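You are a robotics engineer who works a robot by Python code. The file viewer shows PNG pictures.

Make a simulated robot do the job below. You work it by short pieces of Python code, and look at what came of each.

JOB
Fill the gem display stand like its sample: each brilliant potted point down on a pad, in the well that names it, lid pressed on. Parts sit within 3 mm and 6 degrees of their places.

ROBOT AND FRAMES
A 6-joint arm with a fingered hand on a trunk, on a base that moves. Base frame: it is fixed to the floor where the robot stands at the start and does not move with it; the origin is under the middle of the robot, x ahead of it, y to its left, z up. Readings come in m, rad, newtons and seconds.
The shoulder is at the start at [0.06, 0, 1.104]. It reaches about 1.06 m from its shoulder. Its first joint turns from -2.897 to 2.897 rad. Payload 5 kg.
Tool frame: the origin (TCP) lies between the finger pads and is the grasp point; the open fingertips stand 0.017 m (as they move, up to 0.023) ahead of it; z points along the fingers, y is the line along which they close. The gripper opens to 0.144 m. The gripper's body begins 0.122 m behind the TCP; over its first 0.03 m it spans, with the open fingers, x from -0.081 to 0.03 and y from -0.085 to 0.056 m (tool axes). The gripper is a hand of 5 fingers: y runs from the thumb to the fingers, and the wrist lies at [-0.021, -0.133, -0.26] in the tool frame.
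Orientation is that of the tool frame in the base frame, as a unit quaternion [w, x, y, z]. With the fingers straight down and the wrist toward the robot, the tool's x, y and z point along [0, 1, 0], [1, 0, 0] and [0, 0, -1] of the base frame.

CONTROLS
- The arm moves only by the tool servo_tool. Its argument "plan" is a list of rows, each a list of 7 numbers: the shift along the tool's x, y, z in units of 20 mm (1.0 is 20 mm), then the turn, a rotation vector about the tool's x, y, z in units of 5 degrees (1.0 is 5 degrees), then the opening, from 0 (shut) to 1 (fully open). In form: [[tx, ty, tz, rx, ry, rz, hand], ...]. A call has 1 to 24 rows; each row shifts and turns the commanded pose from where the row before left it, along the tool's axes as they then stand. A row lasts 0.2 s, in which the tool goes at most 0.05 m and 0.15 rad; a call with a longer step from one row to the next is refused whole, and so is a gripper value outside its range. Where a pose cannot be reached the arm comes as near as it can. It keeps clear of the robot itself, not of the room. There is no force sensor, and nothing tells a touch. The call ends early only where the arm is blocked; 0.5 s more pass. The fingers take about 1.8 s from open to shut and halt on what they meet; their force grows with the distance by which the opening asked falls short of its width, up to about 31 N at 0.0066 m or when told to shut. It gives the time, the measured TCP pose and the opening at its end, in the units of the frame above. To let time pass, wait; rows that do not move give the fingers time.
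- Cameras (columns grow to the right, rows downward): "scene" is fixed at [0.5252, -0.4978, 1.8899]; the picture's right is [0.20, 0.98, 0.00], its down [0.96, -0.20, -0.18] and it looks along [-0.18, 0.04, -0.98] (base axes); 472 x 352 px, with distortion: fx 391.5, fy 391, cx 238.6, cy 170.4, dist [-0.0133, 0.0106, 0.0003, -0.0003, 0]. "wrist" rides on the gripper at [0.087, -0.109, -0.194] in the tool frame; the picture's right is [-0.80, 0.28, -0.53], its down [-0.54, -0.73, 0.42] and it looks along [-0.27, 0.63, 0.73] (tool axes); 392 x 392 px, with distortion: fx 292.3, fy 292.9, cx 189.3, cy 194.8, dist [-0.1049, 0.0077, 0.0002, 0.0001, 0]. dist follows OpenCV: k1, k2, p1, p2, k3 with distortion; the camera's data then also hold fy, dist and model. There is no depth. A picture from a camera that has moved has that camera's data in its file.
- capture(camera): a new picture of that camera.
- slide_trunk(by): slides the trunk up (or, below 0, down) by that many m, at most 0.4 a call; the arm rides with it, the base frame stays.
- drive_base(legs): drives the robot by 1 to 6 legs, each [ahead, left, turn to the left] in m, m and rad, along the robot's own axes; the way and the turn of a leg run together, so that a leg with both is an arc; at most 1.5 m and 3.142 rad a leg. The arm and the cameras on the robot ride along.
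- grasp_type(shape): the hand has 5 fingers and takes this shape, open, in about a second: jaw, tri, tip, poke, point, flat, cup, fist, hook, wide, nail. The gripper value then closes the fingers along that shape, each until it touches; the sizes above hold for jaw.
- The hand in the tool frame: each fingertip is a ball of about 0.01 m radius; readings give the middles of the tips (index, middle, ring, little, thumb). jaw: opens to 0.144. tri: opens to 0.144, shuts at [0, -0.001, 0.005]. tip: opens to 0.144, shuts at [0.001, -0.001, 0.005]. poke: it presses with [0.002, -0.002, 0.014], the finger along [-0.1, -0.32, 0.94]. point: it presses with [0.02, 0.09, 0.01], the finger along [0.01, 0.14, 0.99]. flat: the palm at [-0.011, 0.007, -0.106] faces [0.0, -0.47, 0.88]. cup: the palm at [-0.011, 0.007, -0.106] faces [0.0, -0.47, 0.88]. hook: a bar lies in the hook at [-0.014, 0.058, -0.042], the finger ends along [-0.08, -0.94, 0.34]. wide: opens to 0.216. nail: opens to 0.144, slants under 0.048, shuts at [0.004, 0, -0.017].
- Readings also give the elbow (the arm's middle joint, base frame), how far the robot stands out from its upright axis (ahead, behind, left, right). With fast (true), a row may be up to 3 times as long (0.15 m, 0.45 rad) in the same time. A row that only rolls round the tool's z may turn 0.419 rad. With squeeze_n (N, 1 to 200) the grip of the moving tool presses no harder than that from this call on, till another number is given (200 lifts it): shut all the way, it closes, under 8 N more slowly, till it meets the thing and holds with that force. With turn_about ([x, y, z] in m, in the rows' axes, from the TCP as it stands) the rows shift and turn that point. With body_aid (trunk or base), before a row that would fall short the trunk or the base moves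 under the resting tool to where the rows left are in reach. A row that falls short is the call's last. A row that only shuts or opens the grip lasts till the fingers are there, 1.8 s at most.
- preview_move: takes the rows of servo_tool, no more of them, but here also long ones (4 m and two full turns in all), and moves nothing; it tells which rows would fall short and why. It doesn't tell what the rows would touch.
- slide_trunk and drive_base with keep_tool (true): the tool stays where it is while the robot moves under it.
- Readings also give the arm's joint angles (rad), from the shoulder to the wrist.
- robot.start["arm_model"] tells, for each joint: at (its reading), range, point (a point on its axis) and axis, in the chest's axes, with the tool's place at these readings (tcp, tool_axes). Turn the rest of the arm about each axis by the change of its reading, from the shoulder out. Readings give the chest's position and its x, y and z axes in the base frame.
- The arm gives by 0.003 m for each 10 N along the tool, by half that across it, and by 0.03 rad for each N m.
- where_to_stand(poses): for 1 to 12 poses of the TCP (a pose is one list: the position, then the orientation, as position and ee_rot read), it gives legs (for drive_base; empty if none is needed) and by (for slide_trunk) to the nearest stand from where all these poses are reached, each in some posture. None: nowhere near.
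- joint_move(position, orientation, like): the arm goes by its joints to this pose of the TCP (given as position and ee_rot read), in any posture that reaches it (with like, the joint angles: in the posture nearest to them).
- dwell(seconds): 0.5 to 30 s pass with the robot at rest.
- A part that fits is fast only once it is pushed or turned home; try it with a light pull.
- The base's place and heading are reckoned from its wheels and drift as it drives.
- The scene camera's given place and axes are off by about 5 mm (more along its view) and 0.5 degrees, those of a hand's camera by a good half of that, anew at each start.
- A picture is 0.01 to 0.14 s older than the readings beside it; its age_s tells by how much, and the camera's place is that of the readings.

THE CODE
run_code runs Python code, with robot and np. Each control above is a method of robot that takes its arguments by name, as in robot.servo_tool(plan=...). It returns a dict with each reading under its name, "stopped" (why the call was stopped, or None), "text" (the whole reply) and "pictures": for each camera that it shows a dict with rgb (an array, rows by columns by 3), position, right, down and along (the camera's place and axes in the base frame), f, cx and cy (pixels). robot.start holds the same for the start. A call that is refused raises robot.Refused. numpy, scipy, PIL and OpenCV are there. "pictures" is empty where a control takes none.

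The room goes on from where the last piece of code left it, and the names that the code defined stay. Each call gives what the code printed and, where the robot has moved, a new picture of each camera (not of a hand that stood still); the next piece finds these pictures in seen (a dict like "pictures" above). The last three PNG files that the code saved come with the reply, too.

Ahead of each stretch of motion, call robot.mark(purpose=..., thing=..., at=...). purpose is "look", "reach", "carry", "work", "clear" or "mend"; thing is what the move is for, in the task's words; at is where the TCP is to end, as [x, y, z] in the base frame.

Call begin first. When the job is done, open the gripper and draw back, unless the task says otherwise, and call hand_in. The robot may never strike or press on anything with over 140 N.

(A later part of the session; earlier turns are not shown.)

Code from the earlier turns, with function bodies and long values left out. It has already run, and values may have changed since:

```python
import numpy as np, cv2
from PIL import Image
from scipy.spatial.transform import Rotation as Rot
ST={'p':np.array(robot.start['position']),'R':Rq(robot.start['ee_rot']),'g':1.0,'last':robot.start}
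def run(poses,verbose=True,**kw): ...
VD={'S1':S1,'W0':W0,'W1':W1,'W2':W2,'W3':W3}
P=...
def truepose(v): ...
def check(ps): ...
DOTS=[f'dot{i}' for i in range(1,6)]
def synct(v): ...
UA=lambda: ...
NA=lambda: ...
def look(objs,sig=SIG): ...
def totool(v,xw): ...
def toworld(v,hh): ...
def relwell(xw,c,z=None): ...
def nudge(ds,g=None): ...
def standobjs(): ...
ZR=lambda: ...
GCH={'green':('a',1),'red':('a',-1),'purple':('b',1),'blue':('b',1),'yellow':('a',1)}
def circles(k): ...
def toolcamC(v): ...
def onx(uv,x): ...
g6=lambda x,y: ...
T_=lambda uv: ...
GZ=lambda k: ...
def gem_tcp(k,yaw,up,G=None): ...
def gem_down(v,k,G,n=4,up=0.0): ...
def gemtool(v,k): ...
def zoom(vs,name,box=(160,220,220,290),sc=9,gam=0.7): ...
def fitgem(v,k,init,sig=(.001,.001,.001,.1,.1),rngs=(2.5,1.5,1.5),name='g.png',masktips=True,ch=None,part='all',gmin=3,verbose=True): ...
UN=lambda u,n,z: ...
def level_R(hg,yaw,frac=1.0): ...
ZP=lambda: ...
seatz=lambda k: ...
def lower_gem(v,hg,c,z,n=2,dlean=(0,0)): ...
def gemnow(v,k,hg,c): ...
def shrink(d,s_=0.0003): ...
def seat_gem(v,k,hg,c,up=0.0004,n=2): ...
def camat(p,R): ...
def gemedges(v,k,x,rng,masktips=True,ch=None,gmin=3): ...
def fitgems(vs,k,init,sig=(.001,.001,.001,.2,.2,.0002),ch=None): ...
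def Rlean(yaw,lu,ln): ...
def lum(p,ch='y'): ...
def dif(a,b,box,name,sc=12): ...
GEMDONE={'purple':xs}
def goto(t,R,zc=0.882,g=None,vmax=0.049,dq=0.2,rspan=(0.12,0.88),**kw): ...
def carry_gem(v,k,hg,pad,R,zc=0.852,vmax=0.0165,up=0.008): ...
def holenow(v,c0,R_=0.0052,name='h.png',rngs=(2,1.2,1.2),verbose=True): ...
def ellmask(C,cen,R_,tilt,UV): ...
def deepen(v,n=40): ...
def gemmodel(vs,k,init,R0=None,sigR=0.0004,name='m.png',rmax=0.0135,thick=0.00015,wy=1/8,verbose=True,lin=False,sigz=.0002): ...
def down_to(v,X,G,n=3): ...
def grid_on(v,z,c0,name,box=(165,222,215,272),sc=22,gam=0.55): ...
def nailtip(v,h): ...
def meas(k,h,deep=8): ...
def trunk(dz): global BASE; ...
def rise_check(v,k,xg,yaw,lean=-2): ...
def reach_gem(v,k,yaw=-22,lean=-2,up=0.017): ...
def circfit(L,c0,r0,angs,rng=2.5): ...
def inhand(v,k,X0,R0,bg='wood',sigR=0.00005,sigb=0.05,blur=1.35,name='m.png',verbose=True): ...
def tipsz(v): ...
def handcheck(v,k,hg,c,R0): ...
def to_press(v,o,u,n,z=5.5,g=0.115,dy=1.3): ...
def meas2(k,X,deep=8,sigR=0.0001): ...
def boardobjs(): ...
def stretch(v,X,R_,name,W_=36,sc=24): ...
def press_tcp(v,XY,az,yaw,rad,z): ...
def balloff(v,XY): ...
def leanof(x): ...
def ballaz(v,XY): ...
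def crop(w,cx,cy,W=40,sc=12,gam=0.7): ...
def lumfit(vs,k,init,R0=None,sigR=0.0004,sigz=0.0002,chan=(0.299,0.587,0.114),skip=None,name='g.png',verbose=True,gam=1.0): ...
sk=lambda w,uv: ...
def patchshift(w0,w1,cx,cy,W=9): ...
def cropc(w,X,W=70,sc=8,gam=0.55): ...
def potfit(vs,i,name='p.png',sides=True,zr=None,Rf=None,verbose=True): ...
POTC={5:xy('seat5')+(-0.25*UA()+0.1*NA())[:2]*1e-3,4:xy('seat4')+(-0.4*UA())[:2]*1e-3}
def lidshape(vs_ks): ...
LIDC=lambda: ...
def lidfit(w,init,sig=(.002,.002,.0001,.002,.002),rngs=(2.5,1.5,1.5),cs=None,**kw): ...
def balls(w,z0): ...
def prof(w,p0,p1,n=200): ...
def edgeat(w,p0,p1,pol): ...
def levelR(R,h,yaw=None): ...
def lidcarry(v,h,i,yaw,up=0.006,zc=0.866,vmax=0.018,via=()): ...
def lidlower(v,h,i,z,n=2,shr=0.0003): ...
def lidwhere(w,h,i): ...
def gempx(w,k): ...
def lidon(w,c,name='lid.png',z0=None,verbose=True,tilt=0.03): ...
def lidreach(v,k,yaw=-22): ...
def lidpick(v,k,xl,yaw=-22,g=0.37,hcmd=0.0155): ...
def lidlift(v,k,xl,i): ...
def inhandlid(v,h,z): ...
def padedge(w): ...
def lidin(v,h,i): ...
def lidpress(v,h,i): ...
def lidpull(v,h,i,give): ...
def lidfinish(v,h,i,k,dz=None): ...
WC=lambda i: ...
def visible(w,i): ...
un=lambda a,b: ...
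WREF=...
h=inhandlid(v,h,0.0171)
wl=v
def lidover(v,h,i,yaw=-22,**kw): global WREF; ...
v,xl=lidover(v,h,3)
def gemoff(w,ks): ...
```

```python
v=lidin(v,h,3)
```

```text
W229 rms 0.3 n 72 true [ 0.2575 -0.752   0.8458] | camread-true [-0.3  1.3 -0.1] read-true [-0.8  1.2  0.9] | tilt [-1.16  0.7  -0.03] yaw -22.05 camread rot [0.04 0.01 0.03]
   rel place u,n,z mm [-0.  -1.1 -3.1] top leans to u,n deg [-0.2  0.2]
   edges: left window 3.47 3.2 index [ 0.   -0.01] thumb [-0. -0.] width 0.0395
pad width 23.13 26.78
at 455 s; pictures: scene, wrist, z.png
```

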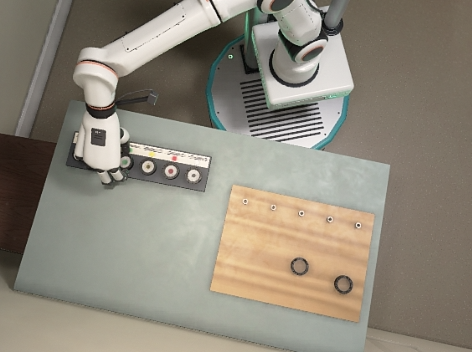

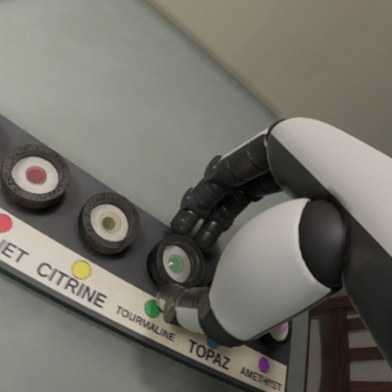

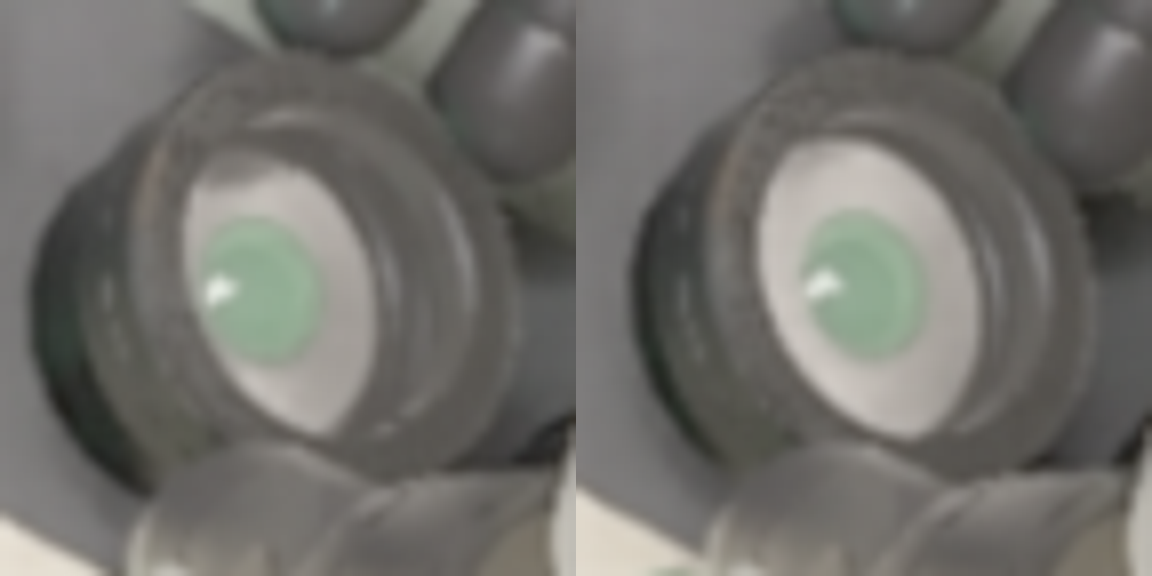

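```python
def lidpull(v,h,i,give):
    tot=give+6.3
    robot.mark(purpose='work',thing='lid, light pull to check it',at=list(ST['p']+[0,0,tot*1e-3]))
    r=run(nudge([(0,0,tot*a) for a in (0.28,0.3,0.26,0.16)]))
    w=look(standobjs());deepen(w,4);lidwhere(w,h,i);print('pad width',padedge(v),padedge(w),'TCP rise',round((truepose(w)[0][2]-truepose(v)[0][2])*1e3,1))
    Image.fromarray(np.hstack([crop(q,176,264,W=72,sc=8,gam=0.55) for q in (v,w)])).save('z.png');return w
v,give=lidpress(v,h,3)
if give>3.5 and toworld(v,h)[2]-ZR()<-0.0058: v=lidpull(v,h,3,give)
```

```text
t 456.1 n 7 pos [0.2573, -0.7523, 0.8434] err mm [-0.2 -0.3  6.6] rot deg [-0.54  0.14 -0.06] w 0.0373 stop None
W230 rms 0.42 n 70 true [ 0.2582 -0.7525  0.842 ] | camread-true [ 0.2 -0.1  0. ] read-true [-0.9  0.2  1.4] | tilt [-1.49  0.52 -0.04] yaw -22.02 camread rot [ 0.01 -0.01 -0.  ]
   rel place u,n,z mm [-0.3 -0.2 -6.9] top leans to u,n deg [ 0.1 -0.1]
   edges: left window 4.02 3.75 index [-0.05  0.27] thumb [-0.3  -1.31] width 0.0373
give [ 0.7 -0.5  5.2] pad width 26.78 28.16
t 457.3 n 4 pos [0.2566, -0.7527, 0.8487] err mm [-0.9 -0.7  0.4] rot deg [-0.38  0.11  0.04] w 0.0355 stop None
W231 rms 0.51 n 85 true [ 0.2577 -0.7531  0.8481] | camread-true [-0.4 -0.1  0.4] read-true [-1.1  0.4  0.6] | tilt [-1.24  0.67 -0.03] yaw -22.02 camread rot [-0.02  0.01  0.06]
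   rel place u,n,z mm [-1.  -0.6 -0.8] top leans to u,n deg [-0.1  0.2]
   edges: left window 3.67 3.47 index [-0.05  1.61] thumb [ 0.46 -0.81] width 0.0355
pad width 28.16 33.56 TCP rise 6.1
at 457 s; pictures: scene, wrist, z.png
```

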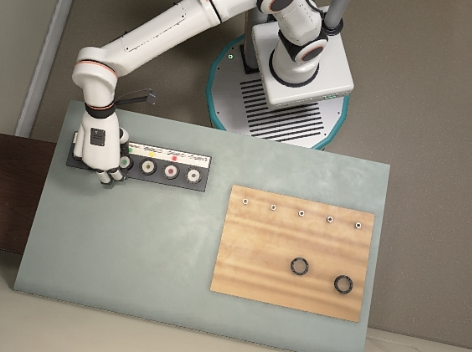

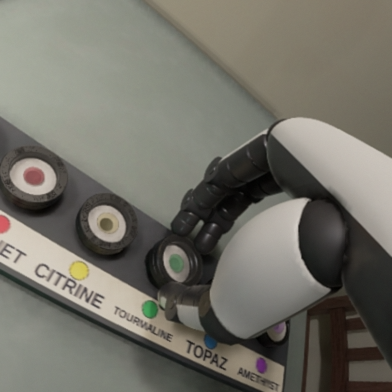

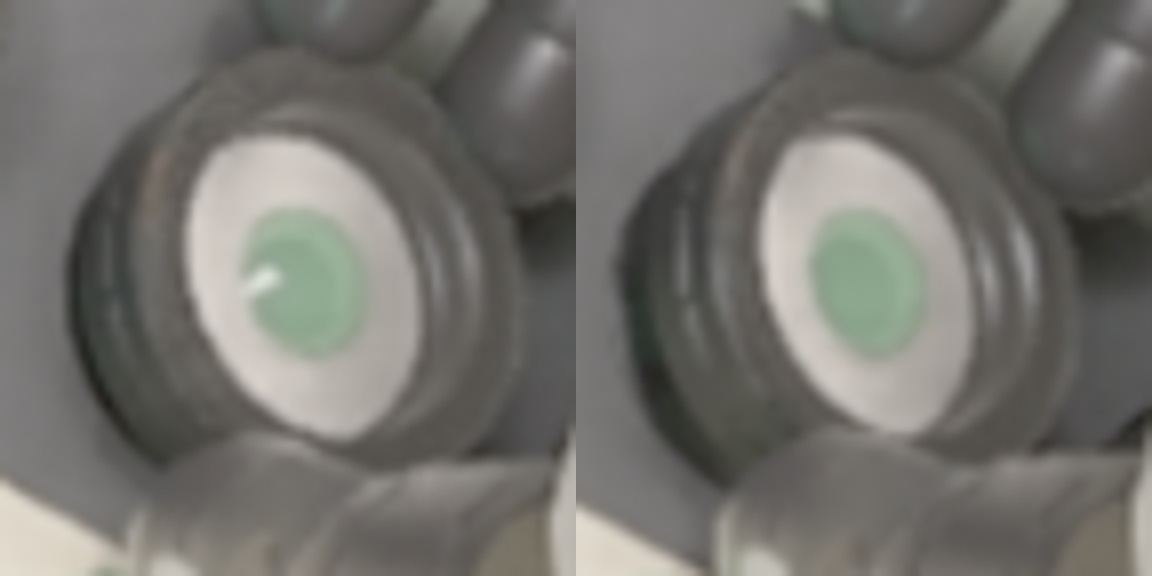

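```python
deepen(v,8)
xt=lidon(v,POTC[3],z0=P['zs']+0.022,tilt=0.2)
k='green';xg=fitgem(v,k,np.r_[GEMDONE[k][:2],seatz(k)+0.003],sig=(.002,.002,.001,.3,.3),masktips=False)
xg=fitgem('W230',k,np.r_[GEMDONE[k][:2],seatz(k)],sig=(.002,.002,.001,.3,.3),masktips=False)
print(VD[v]['tips'][[0,1,4]],VD['W230']['tips'][[0,1,4]])
```

```text
rel place u,n,z mm [-0.6 -0.6 22.4] top leans to u,n deg [-6.6  3. ]
W231 green [ 0.2583 -0.7509  0.8371] leans u,n [-6.  1.] sd [1.1 1.3] n 60 rms 0.15 | in tool [ 2.6 -0.5 11. ]
W230 green [ 0.2581 -0.7499  0.8337] leans u,n [ 1.  -1.9] sd [1.3 1.6] n 60 rms 0.16 | in tool [ 2.6 -1.4  8.1]
[[ 0.012   0.0291  0.0062]
 [-0.0133  0.026   0.0048]
 [-0.0003 -0.0301  0.0039]] [[ 0.0121  0.0277  0.0055]
 [-0.0128  0.0274  0.0044]
 [-0.0004 -0.0318  0.0038]]
at 457 s; pictures: lid.png, g.png
```

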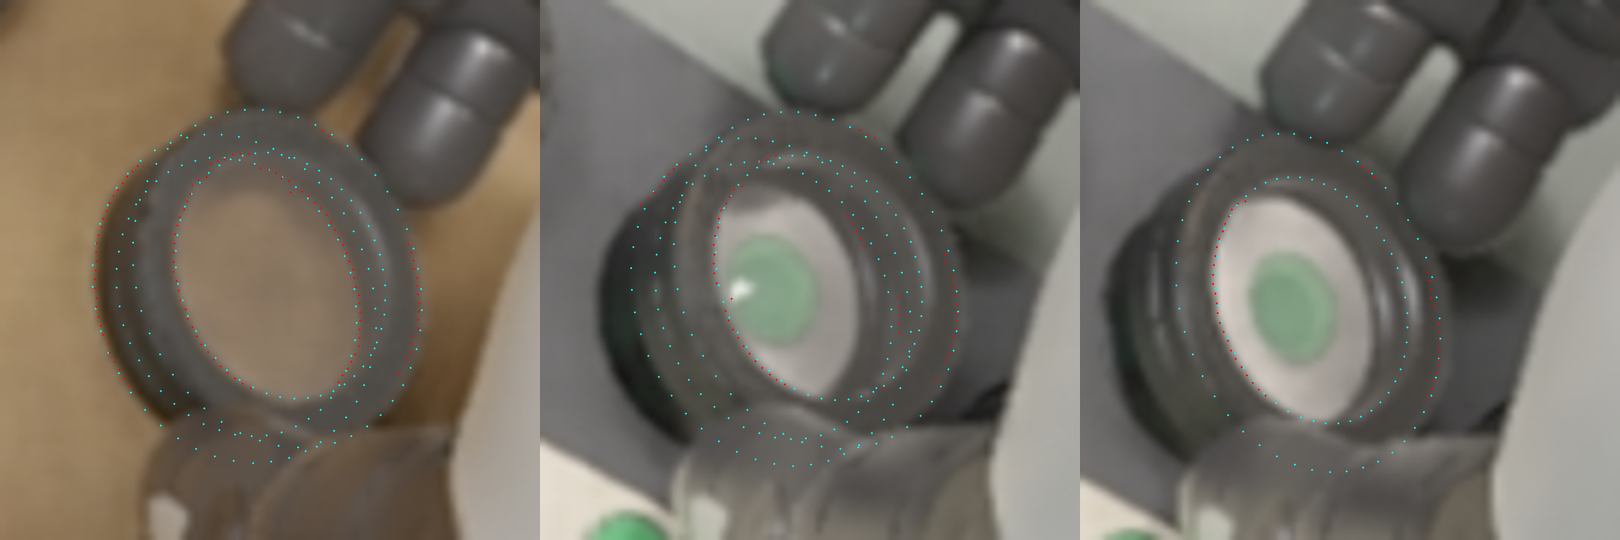

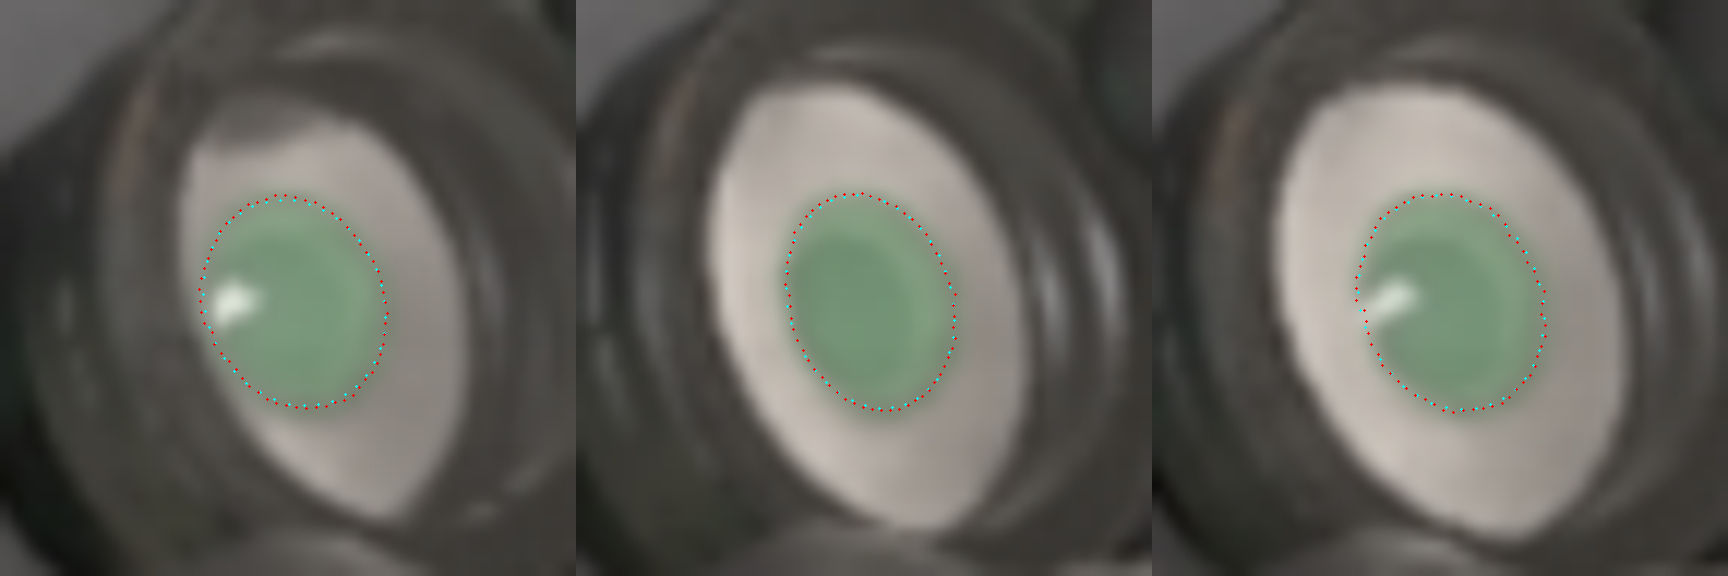

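```python
synct(v);ht=totool(v,xt);top=xt[:3].copy();R0_=ST['R'].copy();R1_=levelR(R0_,ht);rv=Rot.from_matrix(R1_@R0_.T).as_rotvec()*0.95
tgt=np.r_[POTC[3]+un(0.1,-0.2),top[2]-0.0012];ps=[]
for a,b in ((0.2,0),(0.5,0.1),(0.8,0.5),(1,1)):
    R_=Rot.from_rotvec(rv*a).as_matrix()@R0_;c_=np.r_[top[:2]+(tgt[:2]-top[:2])*a*0.7,top[2]+(tgt[2]-top[2])*b];ps.append((c_-R_@ht[:3],R_,0.0))
assert check(ps)
robot.mark(purpose='mend',thing='lidded pot, upright and back in its well',at=list(ps[-1][0]-[0,0,0.003]))
wa=v;r=run(ps)
v=look(standobjs());deepen(v,8)
xt=lidon(v,POTC[3],z0=P['zs']+0.021,tilt=0.2)
xg=fitgem(v,k,np.r_[GEMDONE[k][:2],seatz(k)+0.002],sig=(.002,.002,.001,.3,.3),masktips=False)
```

```text
4 every row is in reach | min q6 1.0 max dq [0.   0.03 0.   0.04 0.03 0.05 0.02]
t 458.6 n 4 pos [0.2576, -0.7513, 0.8466] err mm [-0.5  0.6 -0.4] rot deg [-0.07 -0.02 -0.08] w 0.0349 stop None
W232 rms 0.54 n 81 true [ 0.2581 -0.7517  0.8469] | camread-true [-0.1  1.7 -0.2] read-true [-0.5  0.4 -0.3] | tilt [-8.11  0.18 -0.39] yaw -21.81 camread rot [0.02 0.02 0.12]
   rel place u,n,z mm [-0.  -0.  20.6] top leans to u,n deg [-1.6  2.1]
W232 green [ 0.2588 -0.7503  0.8355] leans u,n [-0.1 -0. ] sd [1.  1.2] n 60 rms 0.13 | in tool [ 3.1 -0.8 11. ]
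at 459 s; pictures: scene, wrist, lid.png, g.png
```

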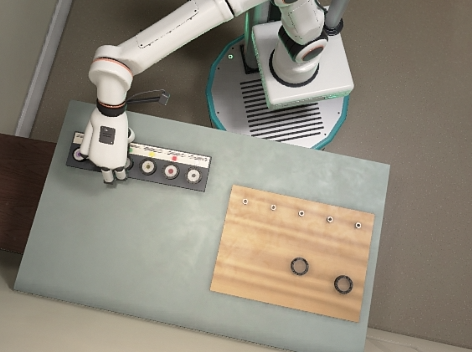

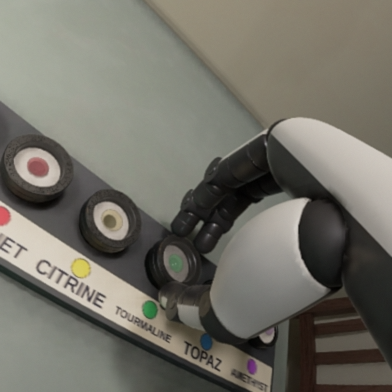

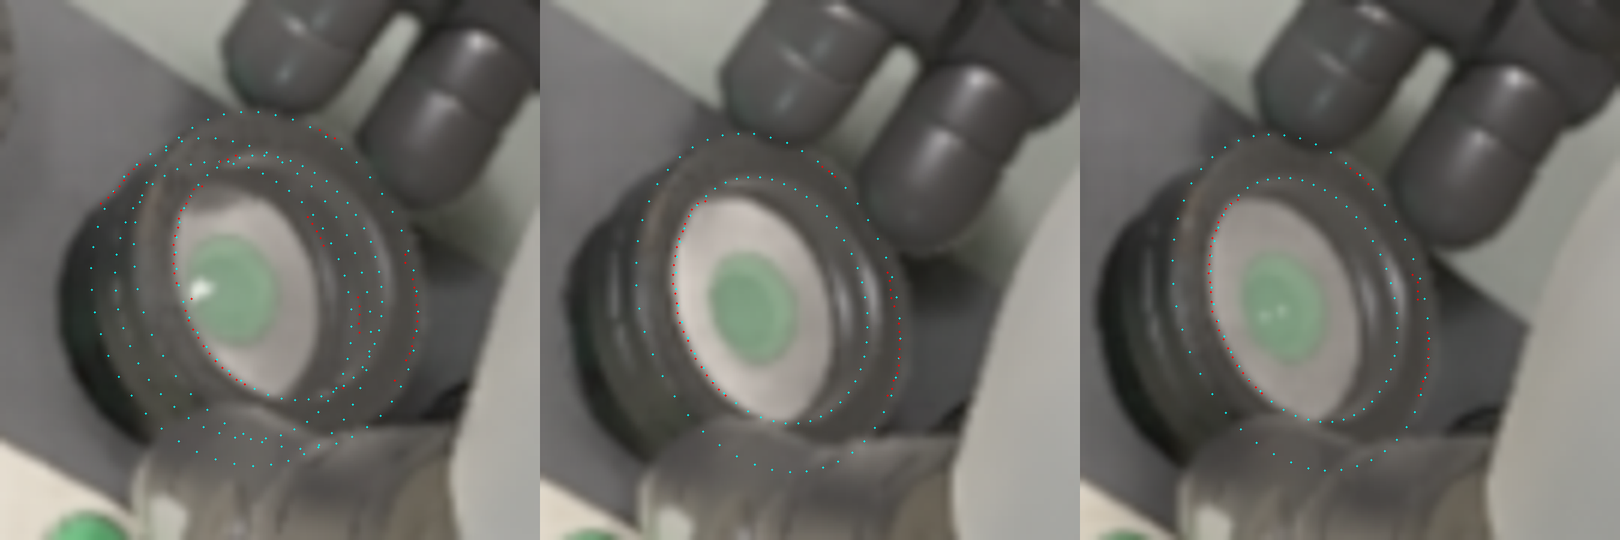

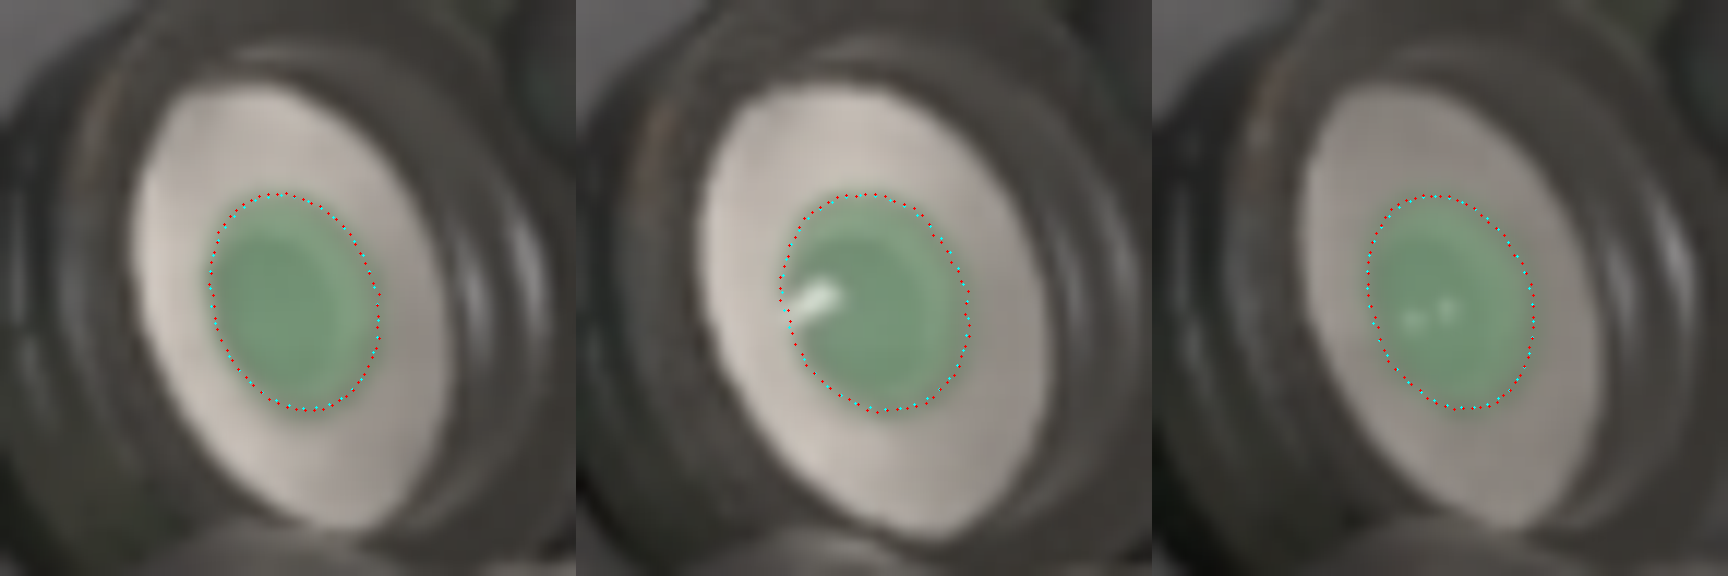

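```python
v=lidfinish(v,h,3,'green',dz=3.0)
```

```text
t 459.2 n 3 pos [0.2578, -0.7513, 0.8462] err mm [-0.3  0.4  2.3] rot deg [-0.1  -0.16  0.03] w 0.0349 stop None
W233 rms 0.49 n 84 true [ 0.2585 -0.7518  0.8462] | camread-true [ 0.3 -0.2 -0. ] read-true [-0.7  0.5 -0. ] | tilt [-8.18  0.16 -0.39] yaw -21.78 camread rot [-0.02  0.    0.07]
   rel place u,n,z mm [-1.3  0.6 -2.6] top leans to u,n deg [ 6.1 -2.9]
   edges: left window 4.37 4.31 index [0.14 0.85] thumb [ 2.01 -2.29] width 0.0349
t 460.9 n 1 pos [0.2578, -0.7512, 0.844] err mm [-0.7  0.6 -2.2] rot deg [0.03 0.19 0.14] w 0.0597 stop None
W234 rms 0.69 n 71 true [ 0.2584 -0.7516  0.8447] | camread-true [-0.9  0.2 -0.4] read-true [-0.6  0.4 -0.7] | tilt [-8.07  0.29 -0.38] yaw -21.68 camread rot [0.01 0.02 0.01]
   rel place u,n,z mm [-1.   0.4 19.3] top leans to u,n deg [-0.5 -0.2]
W234 green [ 0.2593 -0.7523  0.8331] leans u,n [ 0.5 -2.7] sd [1.  1.4] n 60 rms 0.18 | in tool [ 1.3  0.3 11.6]
['W234'] green [ 0.2594 -0.7523  0.8331] R 7.57 leans u,n [-1.5 -0.9] sd [1.3 1.2] [0.1  0.18 0.2 ] n [60]
['W234'] green [ 0.2592 -0.7521  0.8331] R 7.53 LEANS u,n [-1.9  0.3] sd [0.2 0.2] blur [0.6  1.37 0.08] rms 1.33 shadow [ 0.8 -1.8 -0.3] 0.85 hole u,n [-0.81  0.36 -0.01]
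   rel place u,n,z mm [-0.8  0.8  0.2] top leans to u,n deg [-1.5 -0.9]
at 461 s; pictures: scene, wrist, lid.png, g.png, m.png
```

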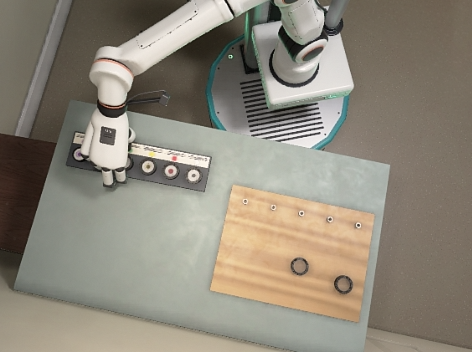

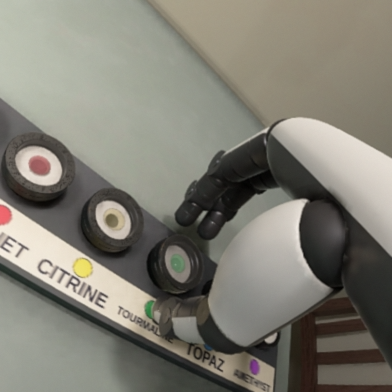

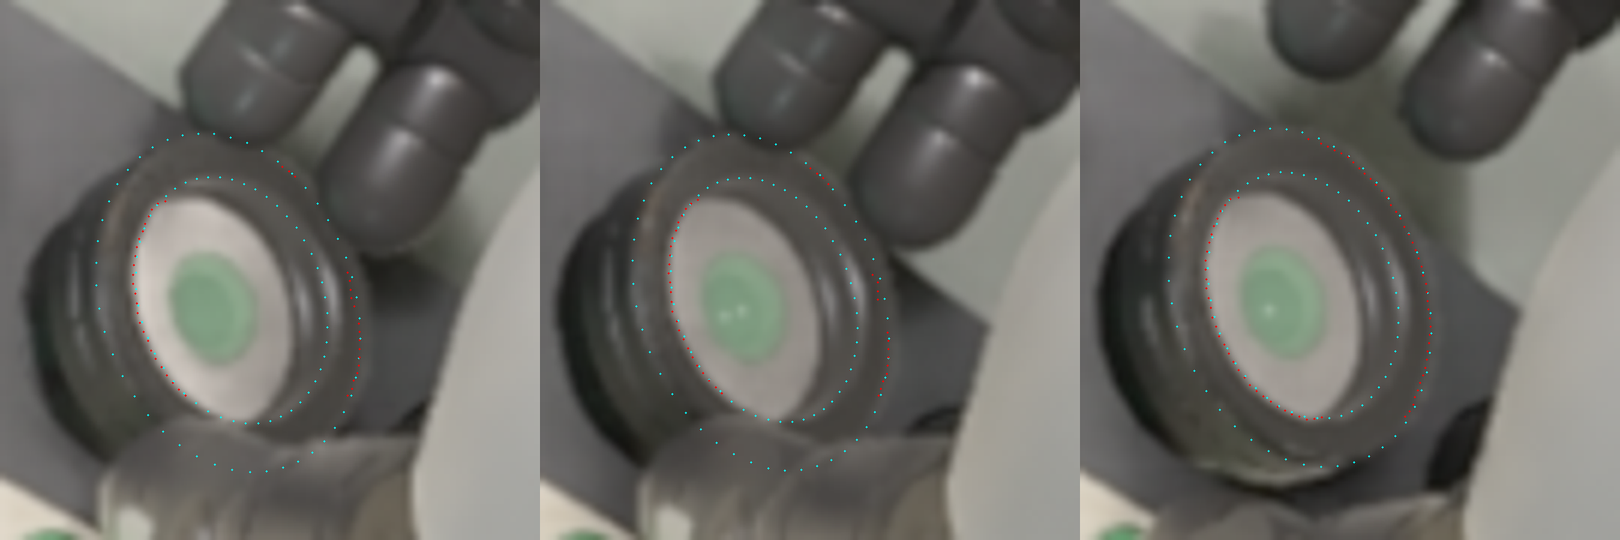

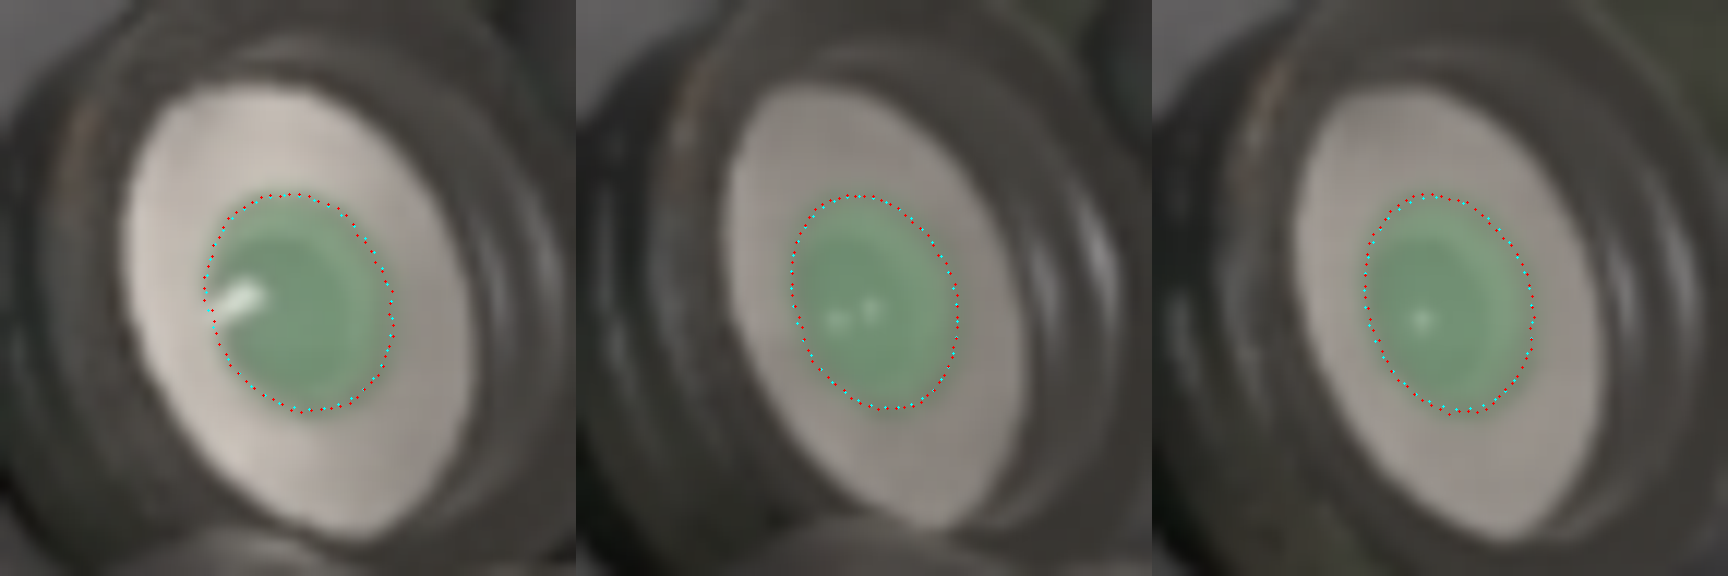

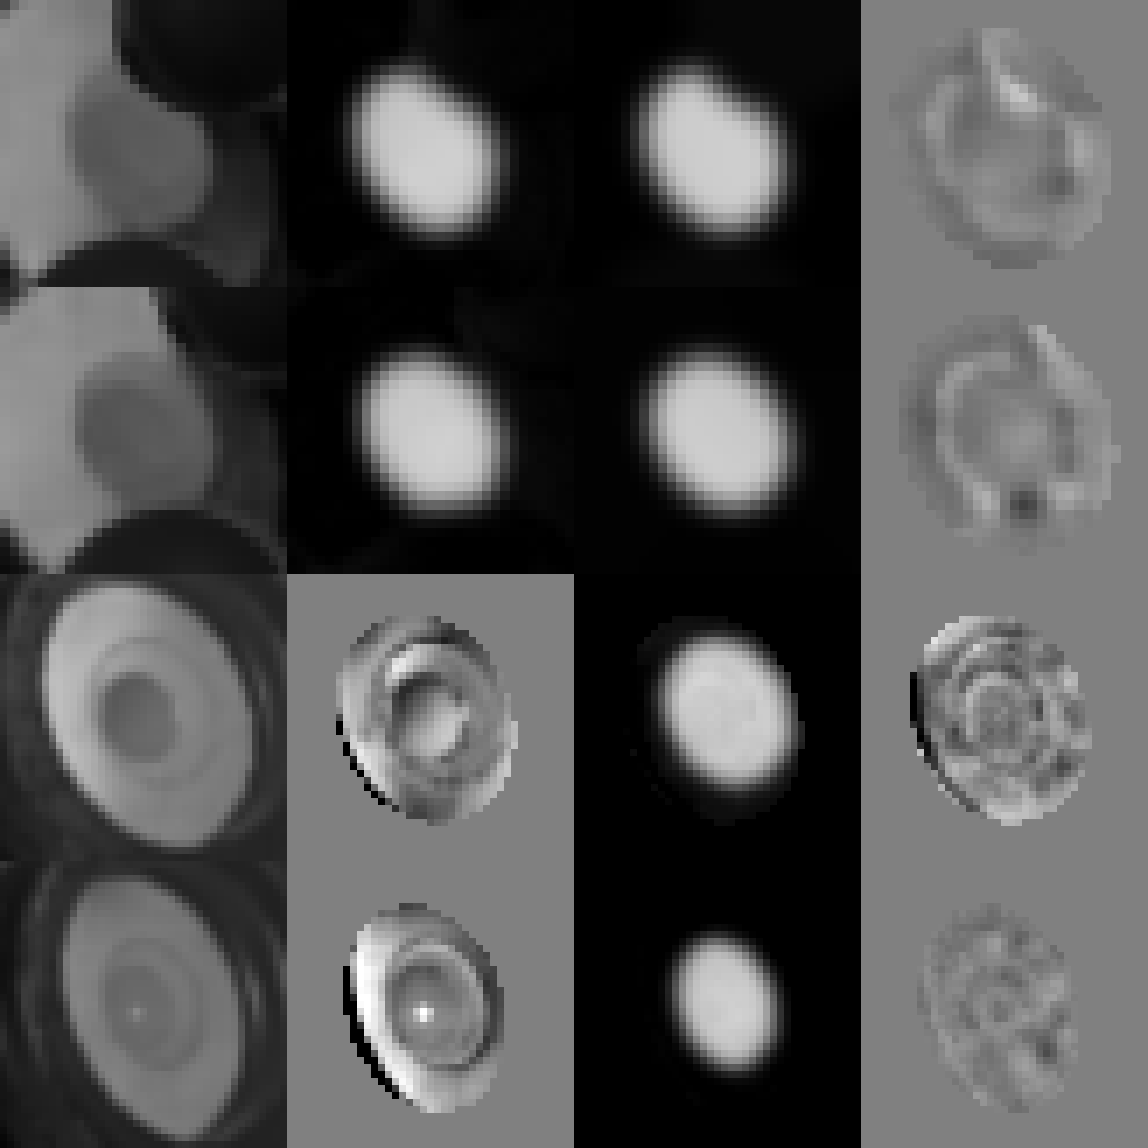

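```python
wl3=v
gemoff(v,('red','yellow'))
v,xl=lidreach(v,'lid4')
v,xl=lidpick(v,'lid4',xl,hcmd=0.0151)
print(circles('dot3'),DOTS)
```

```text
red seen - known u,n [0.19 0.04]
    yellow seen - known u,n [-0.19 -0.12]
(np.float64(0.07755419345352814), 'lid5')
16 every row is in reach | min q6 0.79 max dq [0.1  0.05 0.   0.06 0.08 0.05 0.15]
t 465.3 n 16 pos [0.6252, -0.3431, 0.8514] err mm [ 0.8 -1.7 -0.7] rot deg [-0.1   0.12  0.14] w 0.0586 stop None
W235 rms 0.1 n 159 true [ 0.6257 -0.3424  0.8517] | camread-true [ 0.8 -0.9 -0. ] read-true [-0.5 -0.7 -0.3] | tilt [-0.07 -0.07 -0.  ] yaw -21.9 camread rot [ 0.02 -0.05 -0.09]
W235 part [ 0.6246 -0.3417  0.8101] tilt [-0. -0.] sd [0.1 0.1 0.1] [0.1 0.1] rms 0.2 n 150 | in tool [ 0.3 -2.4 41.5]
lid shift [-0.  0.]
t 466.3 n 4 pos [0.6238, -0.3415, 0.8275] err mm [-0.6 -0.1  2.3] rot deg [-0.1   0.12  0.14] w 0.0539 stop None
W236 rms 0.09 n 136 true [ 0.6235 -0.3413  0.8267] | camread-true [ 0.3 -0.  -1.6] read-true [ 0.3 -0.2  0.8] | tilt [-0.12  0.03 -0.  ] yaw -21.89 camread rot [ 0.02  0.02 -0.02]
TCP h 16.6 ball centres h (index, middle, thumb) [np.float64(11.3), np.float64(11.4), np.float64(10.9)] tips [[11.7, 36.6, 6.2], [-13.0, 37.1, 6.2], [0.3, -37.8, 4.6]]
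W236 part [ 0.6246 -0.3417  0.8101] tilt [ 0. -0.] sd [0.1 0.1 0.1] [0.1 0.1] rms 0.25 n 149 | in tool [ 0.1  0.7 16.6]
[('dot3', 'dotR', ('zs',), 'all', -1, 'c', 10)] ['dot1', 'dot2', 'dot3', 'dot4', 'dot5']
at 466 s; pictures: scene, wrist, g.png, lid.png
```

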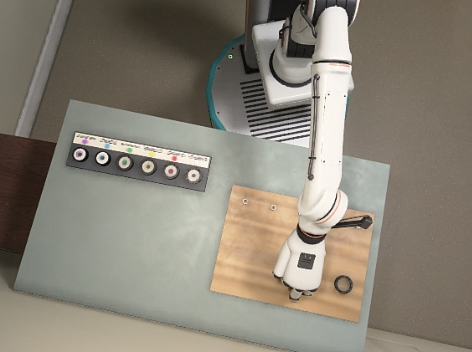

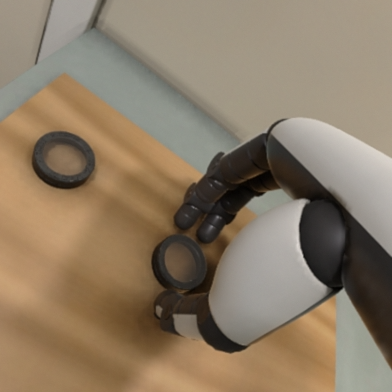

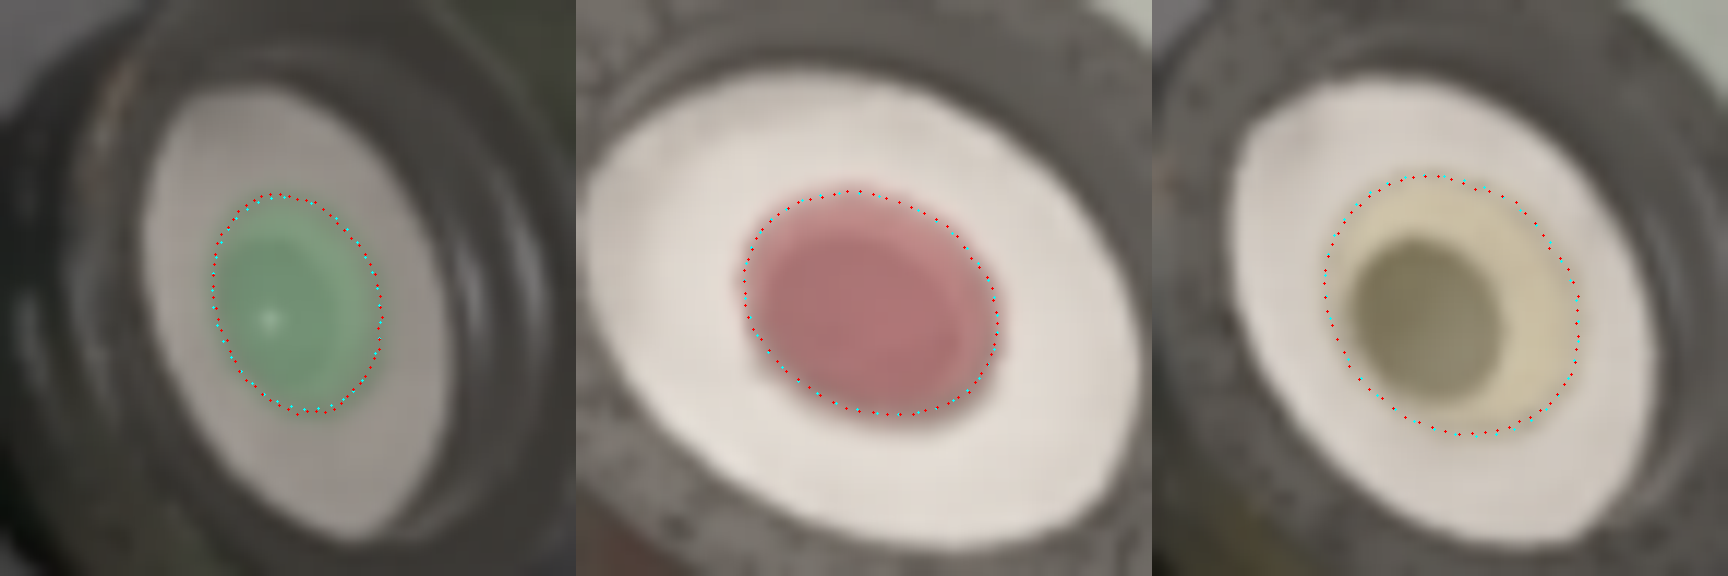

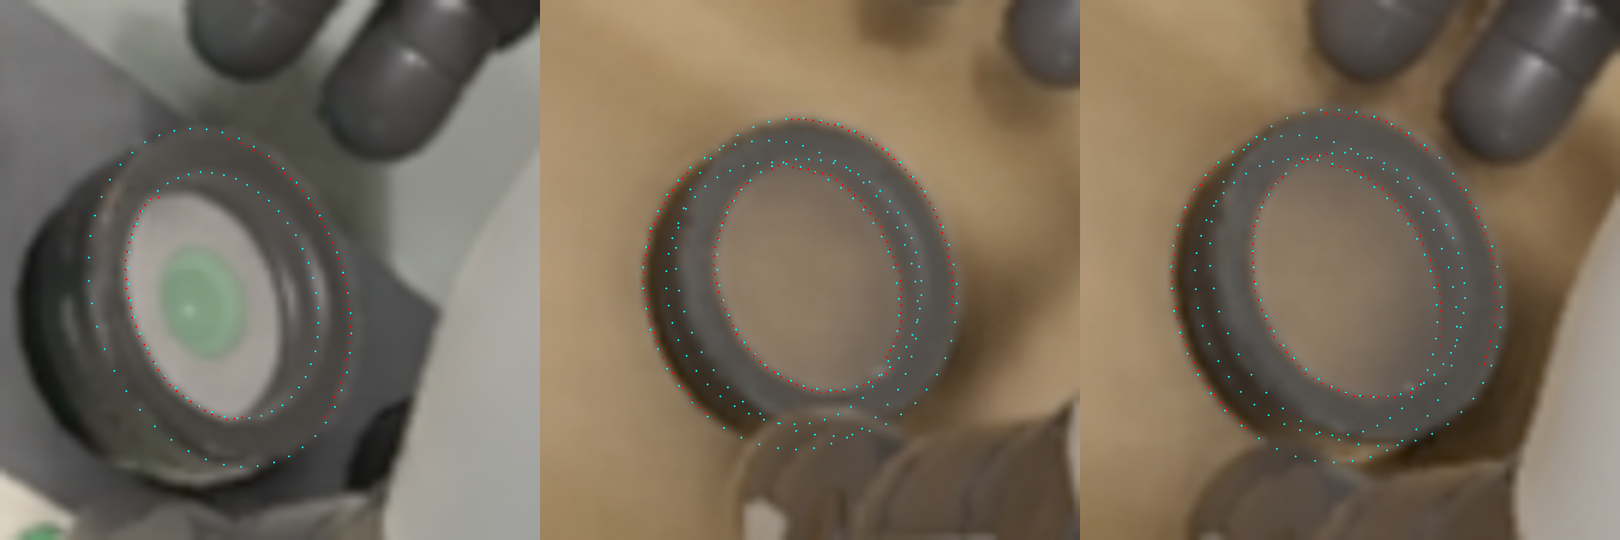

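```python
GEMDONE['green'][:2]=[0.2594,-0.7523]
GR={'red':0.0069,'yellow':0.00855,'green':0.00755,'blue':P['blueR'],'purple':P['purpleR']}
def addgem(kk):
    n='lm'+kk;P[n+'_x'],P[n+'_y']=GEMDONE[kk][:2];P[n+'R']=GR[kk];P[n+'Z']=seatz(kk)-P['zs'];LM.add(n)
LM=set();_c4=circles
def circles(k):
    if k.startswith('lm'): ch=GCH[k[2:]];return [(k,k+'R',('zs',k+'Z'),'all',ch[1],ch[0],2.5)]
    return _c4(k)
def standobjs(): return DOTS+['samp0']+sorted(LM)
for kk in ('red','yellow','green'): addgem(kk)
v,h=lidlift(v,'lid4',xl,2)
h=inhandlid(v,h,0.0171);print(h.round(4),VD[v]['w'])
```

```text
t 468.0 n 2 pos [0.6237, -0.34, 0.825] err mm [ 0.2  1.3 -1.7] rot deg [ 0.05  0.25 -0.12] w 0.0398 stop None
[[0.0123, 0.027, 0.0045], [-0.012, 0.0267, 0.0061]] [-0.0004, -0.0344, 0.0045] (array([ 0.5, -2.6]), np.float64(31.8))
W237 rms 0.09 n 108 true [ 0.623  -0.3408  0.8262] | camread-true [ 0.4 -0.8 -0.5] read-true [ 0.7  0.8 -1.2] | tilt [0.05 0.11 0.  ] yaw -21.93 camread rot [-0.02  0.01 -0.01]
TCP h 16.1 ball centres h (index, middle, thumb) [np.float64(12.2), np.float64(10.6), np.float64(10.8)] tips [[12.3, 27.0, 4.5], [-12.0, 26.7, 6.1], [-0.4, -34.4, 4.5]]
W237 part [ 0.6216 -0.3404  0.8098] tilt [ 0.3 -1. ] sd [0.2 0.3 0.5] [0.4 0.5] rms 0.23 n 109 | in tool [-0.1 -1.8 16.4]
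t 469.2 n 4 pos [0.6242, -0.3419, 0.8371] err mm [ 1.2 -1.1 -2.1] rot deg [-0.24 -0.05  0.01] w 0.0398 stop None
W238 rms 0.1 n 105 true [ 0.6239 -0.3409  0.8369] | camread-true [ 0.6 -0.6 -0.5] read-true [ 0.3 -1.   0.2] | tilt [-0.09 -0.06 -0.  ] yaw -21.91 camread rot [-0.01 -0.   -0.01]
W238 part [ 0.6236 -0.3416  0.8183] tilt [ 0.1 -1.2] sd [0.3 0.5 0.8] [0.4 0.4] rms 0.23 n 117 | in tool [-0.7 -0.5 18.5]
[-1.000e-04 -1.800e-03  1.640e-02 -1.140e-02  9.000e-03 -9.999e-01] [-7.000e-04 -5.000e-04  1.850e-02 -1.110e-02  9.200e-03 -9.999e-01]
   rel place u,n,z mm [-0.3 -1.   8.2] top leans to u,n deg [-0.6 -1.1]
W238 part [ 0.6231 -0.3407  0.8197] tilt [ 0.7 -1.2] sd [0.1 0.1 0.1] [0.3 0.4] rms 0.2 n 118 | in tool [-0.1 -1.3 17.1]
[-1.000e-04 -1.300e-03  1.710e-02 -1.960e-02  1.350e-02 -9.997e-01] 0.0398
at 469 s; pictures: scene, wrist, lid.png
```

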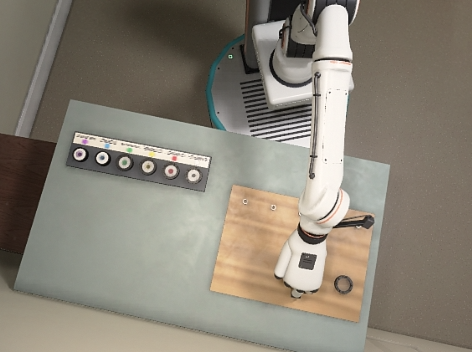

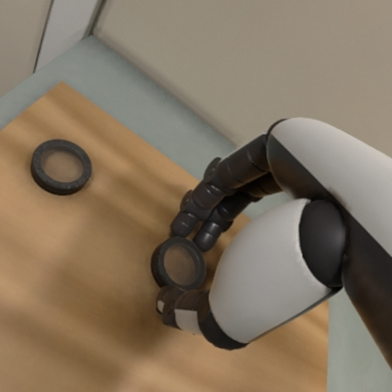

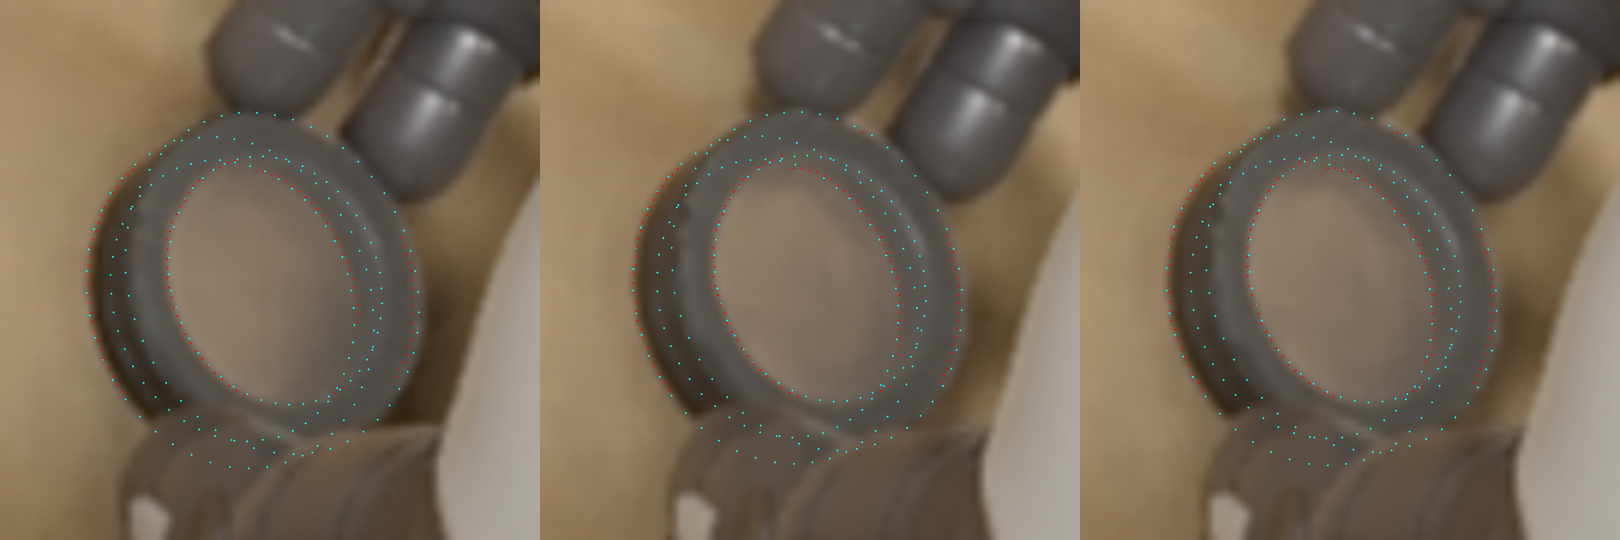

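```python
h[3]*=0.5;h[4]=0.5*(h[4]+0.022)
v,xl=lidover(v,h,2,yaw=-24)
gemoff(v,('yellow','green','blue'))
```

```text
24 every row is in reach | min q6 0.76 max dq [0.04 0.02 0.   0.02 0.04 0.02 0.06]
t 474.2 n 19 pos [0.4201, -0.585, 0.865] err mm [-0.9  1.8 -1. ] rot deg [ 0.16  0.36 -0.25] w 0.0 stop None
LOST?
W239 rms 0.4 n 33 true [ 0.4202 -0.5851  0.8659] | camread-true [ 1.3  0.2 -0.7] read-true [-0.1  0.1 -0.9] | tilt [ 0.04  0.45 -0.  ] yaw -23.36 camread rot [ 0.02 -0.04  0.02]
   rel place u,n,z mm [581.6 183.  -12. ] top leans to u,n deg [-0.5 -0.6]
   edges: left window 4.47 3.15 index [ 0.01 -8.51] thumb [-1.44  0.06] width 0.0398
   rel place u,n,z mm [278.8  85.9  17. ] top leans to u,n deg [-0.4 -0.1]
   edges: left window 0.6 1.99 index [0. 0.] thumb [0. 0.] width 0.0
W239 part [ 0.4197 -0.587   0.8489] tilt [-0.3  1.6] sd [0.2 0.7 0.4] [2.3 1.9] rms 0.55 n 30 | in tool [-1.9 -0.  17. ]
   rel place u,n,z mm [277.1  87.1  17.2] top leans to u,n deg [0.8 1.4]
    yellow seen - known u,n [0. 0.]
    green seen - known u,n [0. 0.]
    blue seen - known u,n [0. 0.]
at 474 s; pictures: scene, wrist, lid.png, z.png, g.png
```

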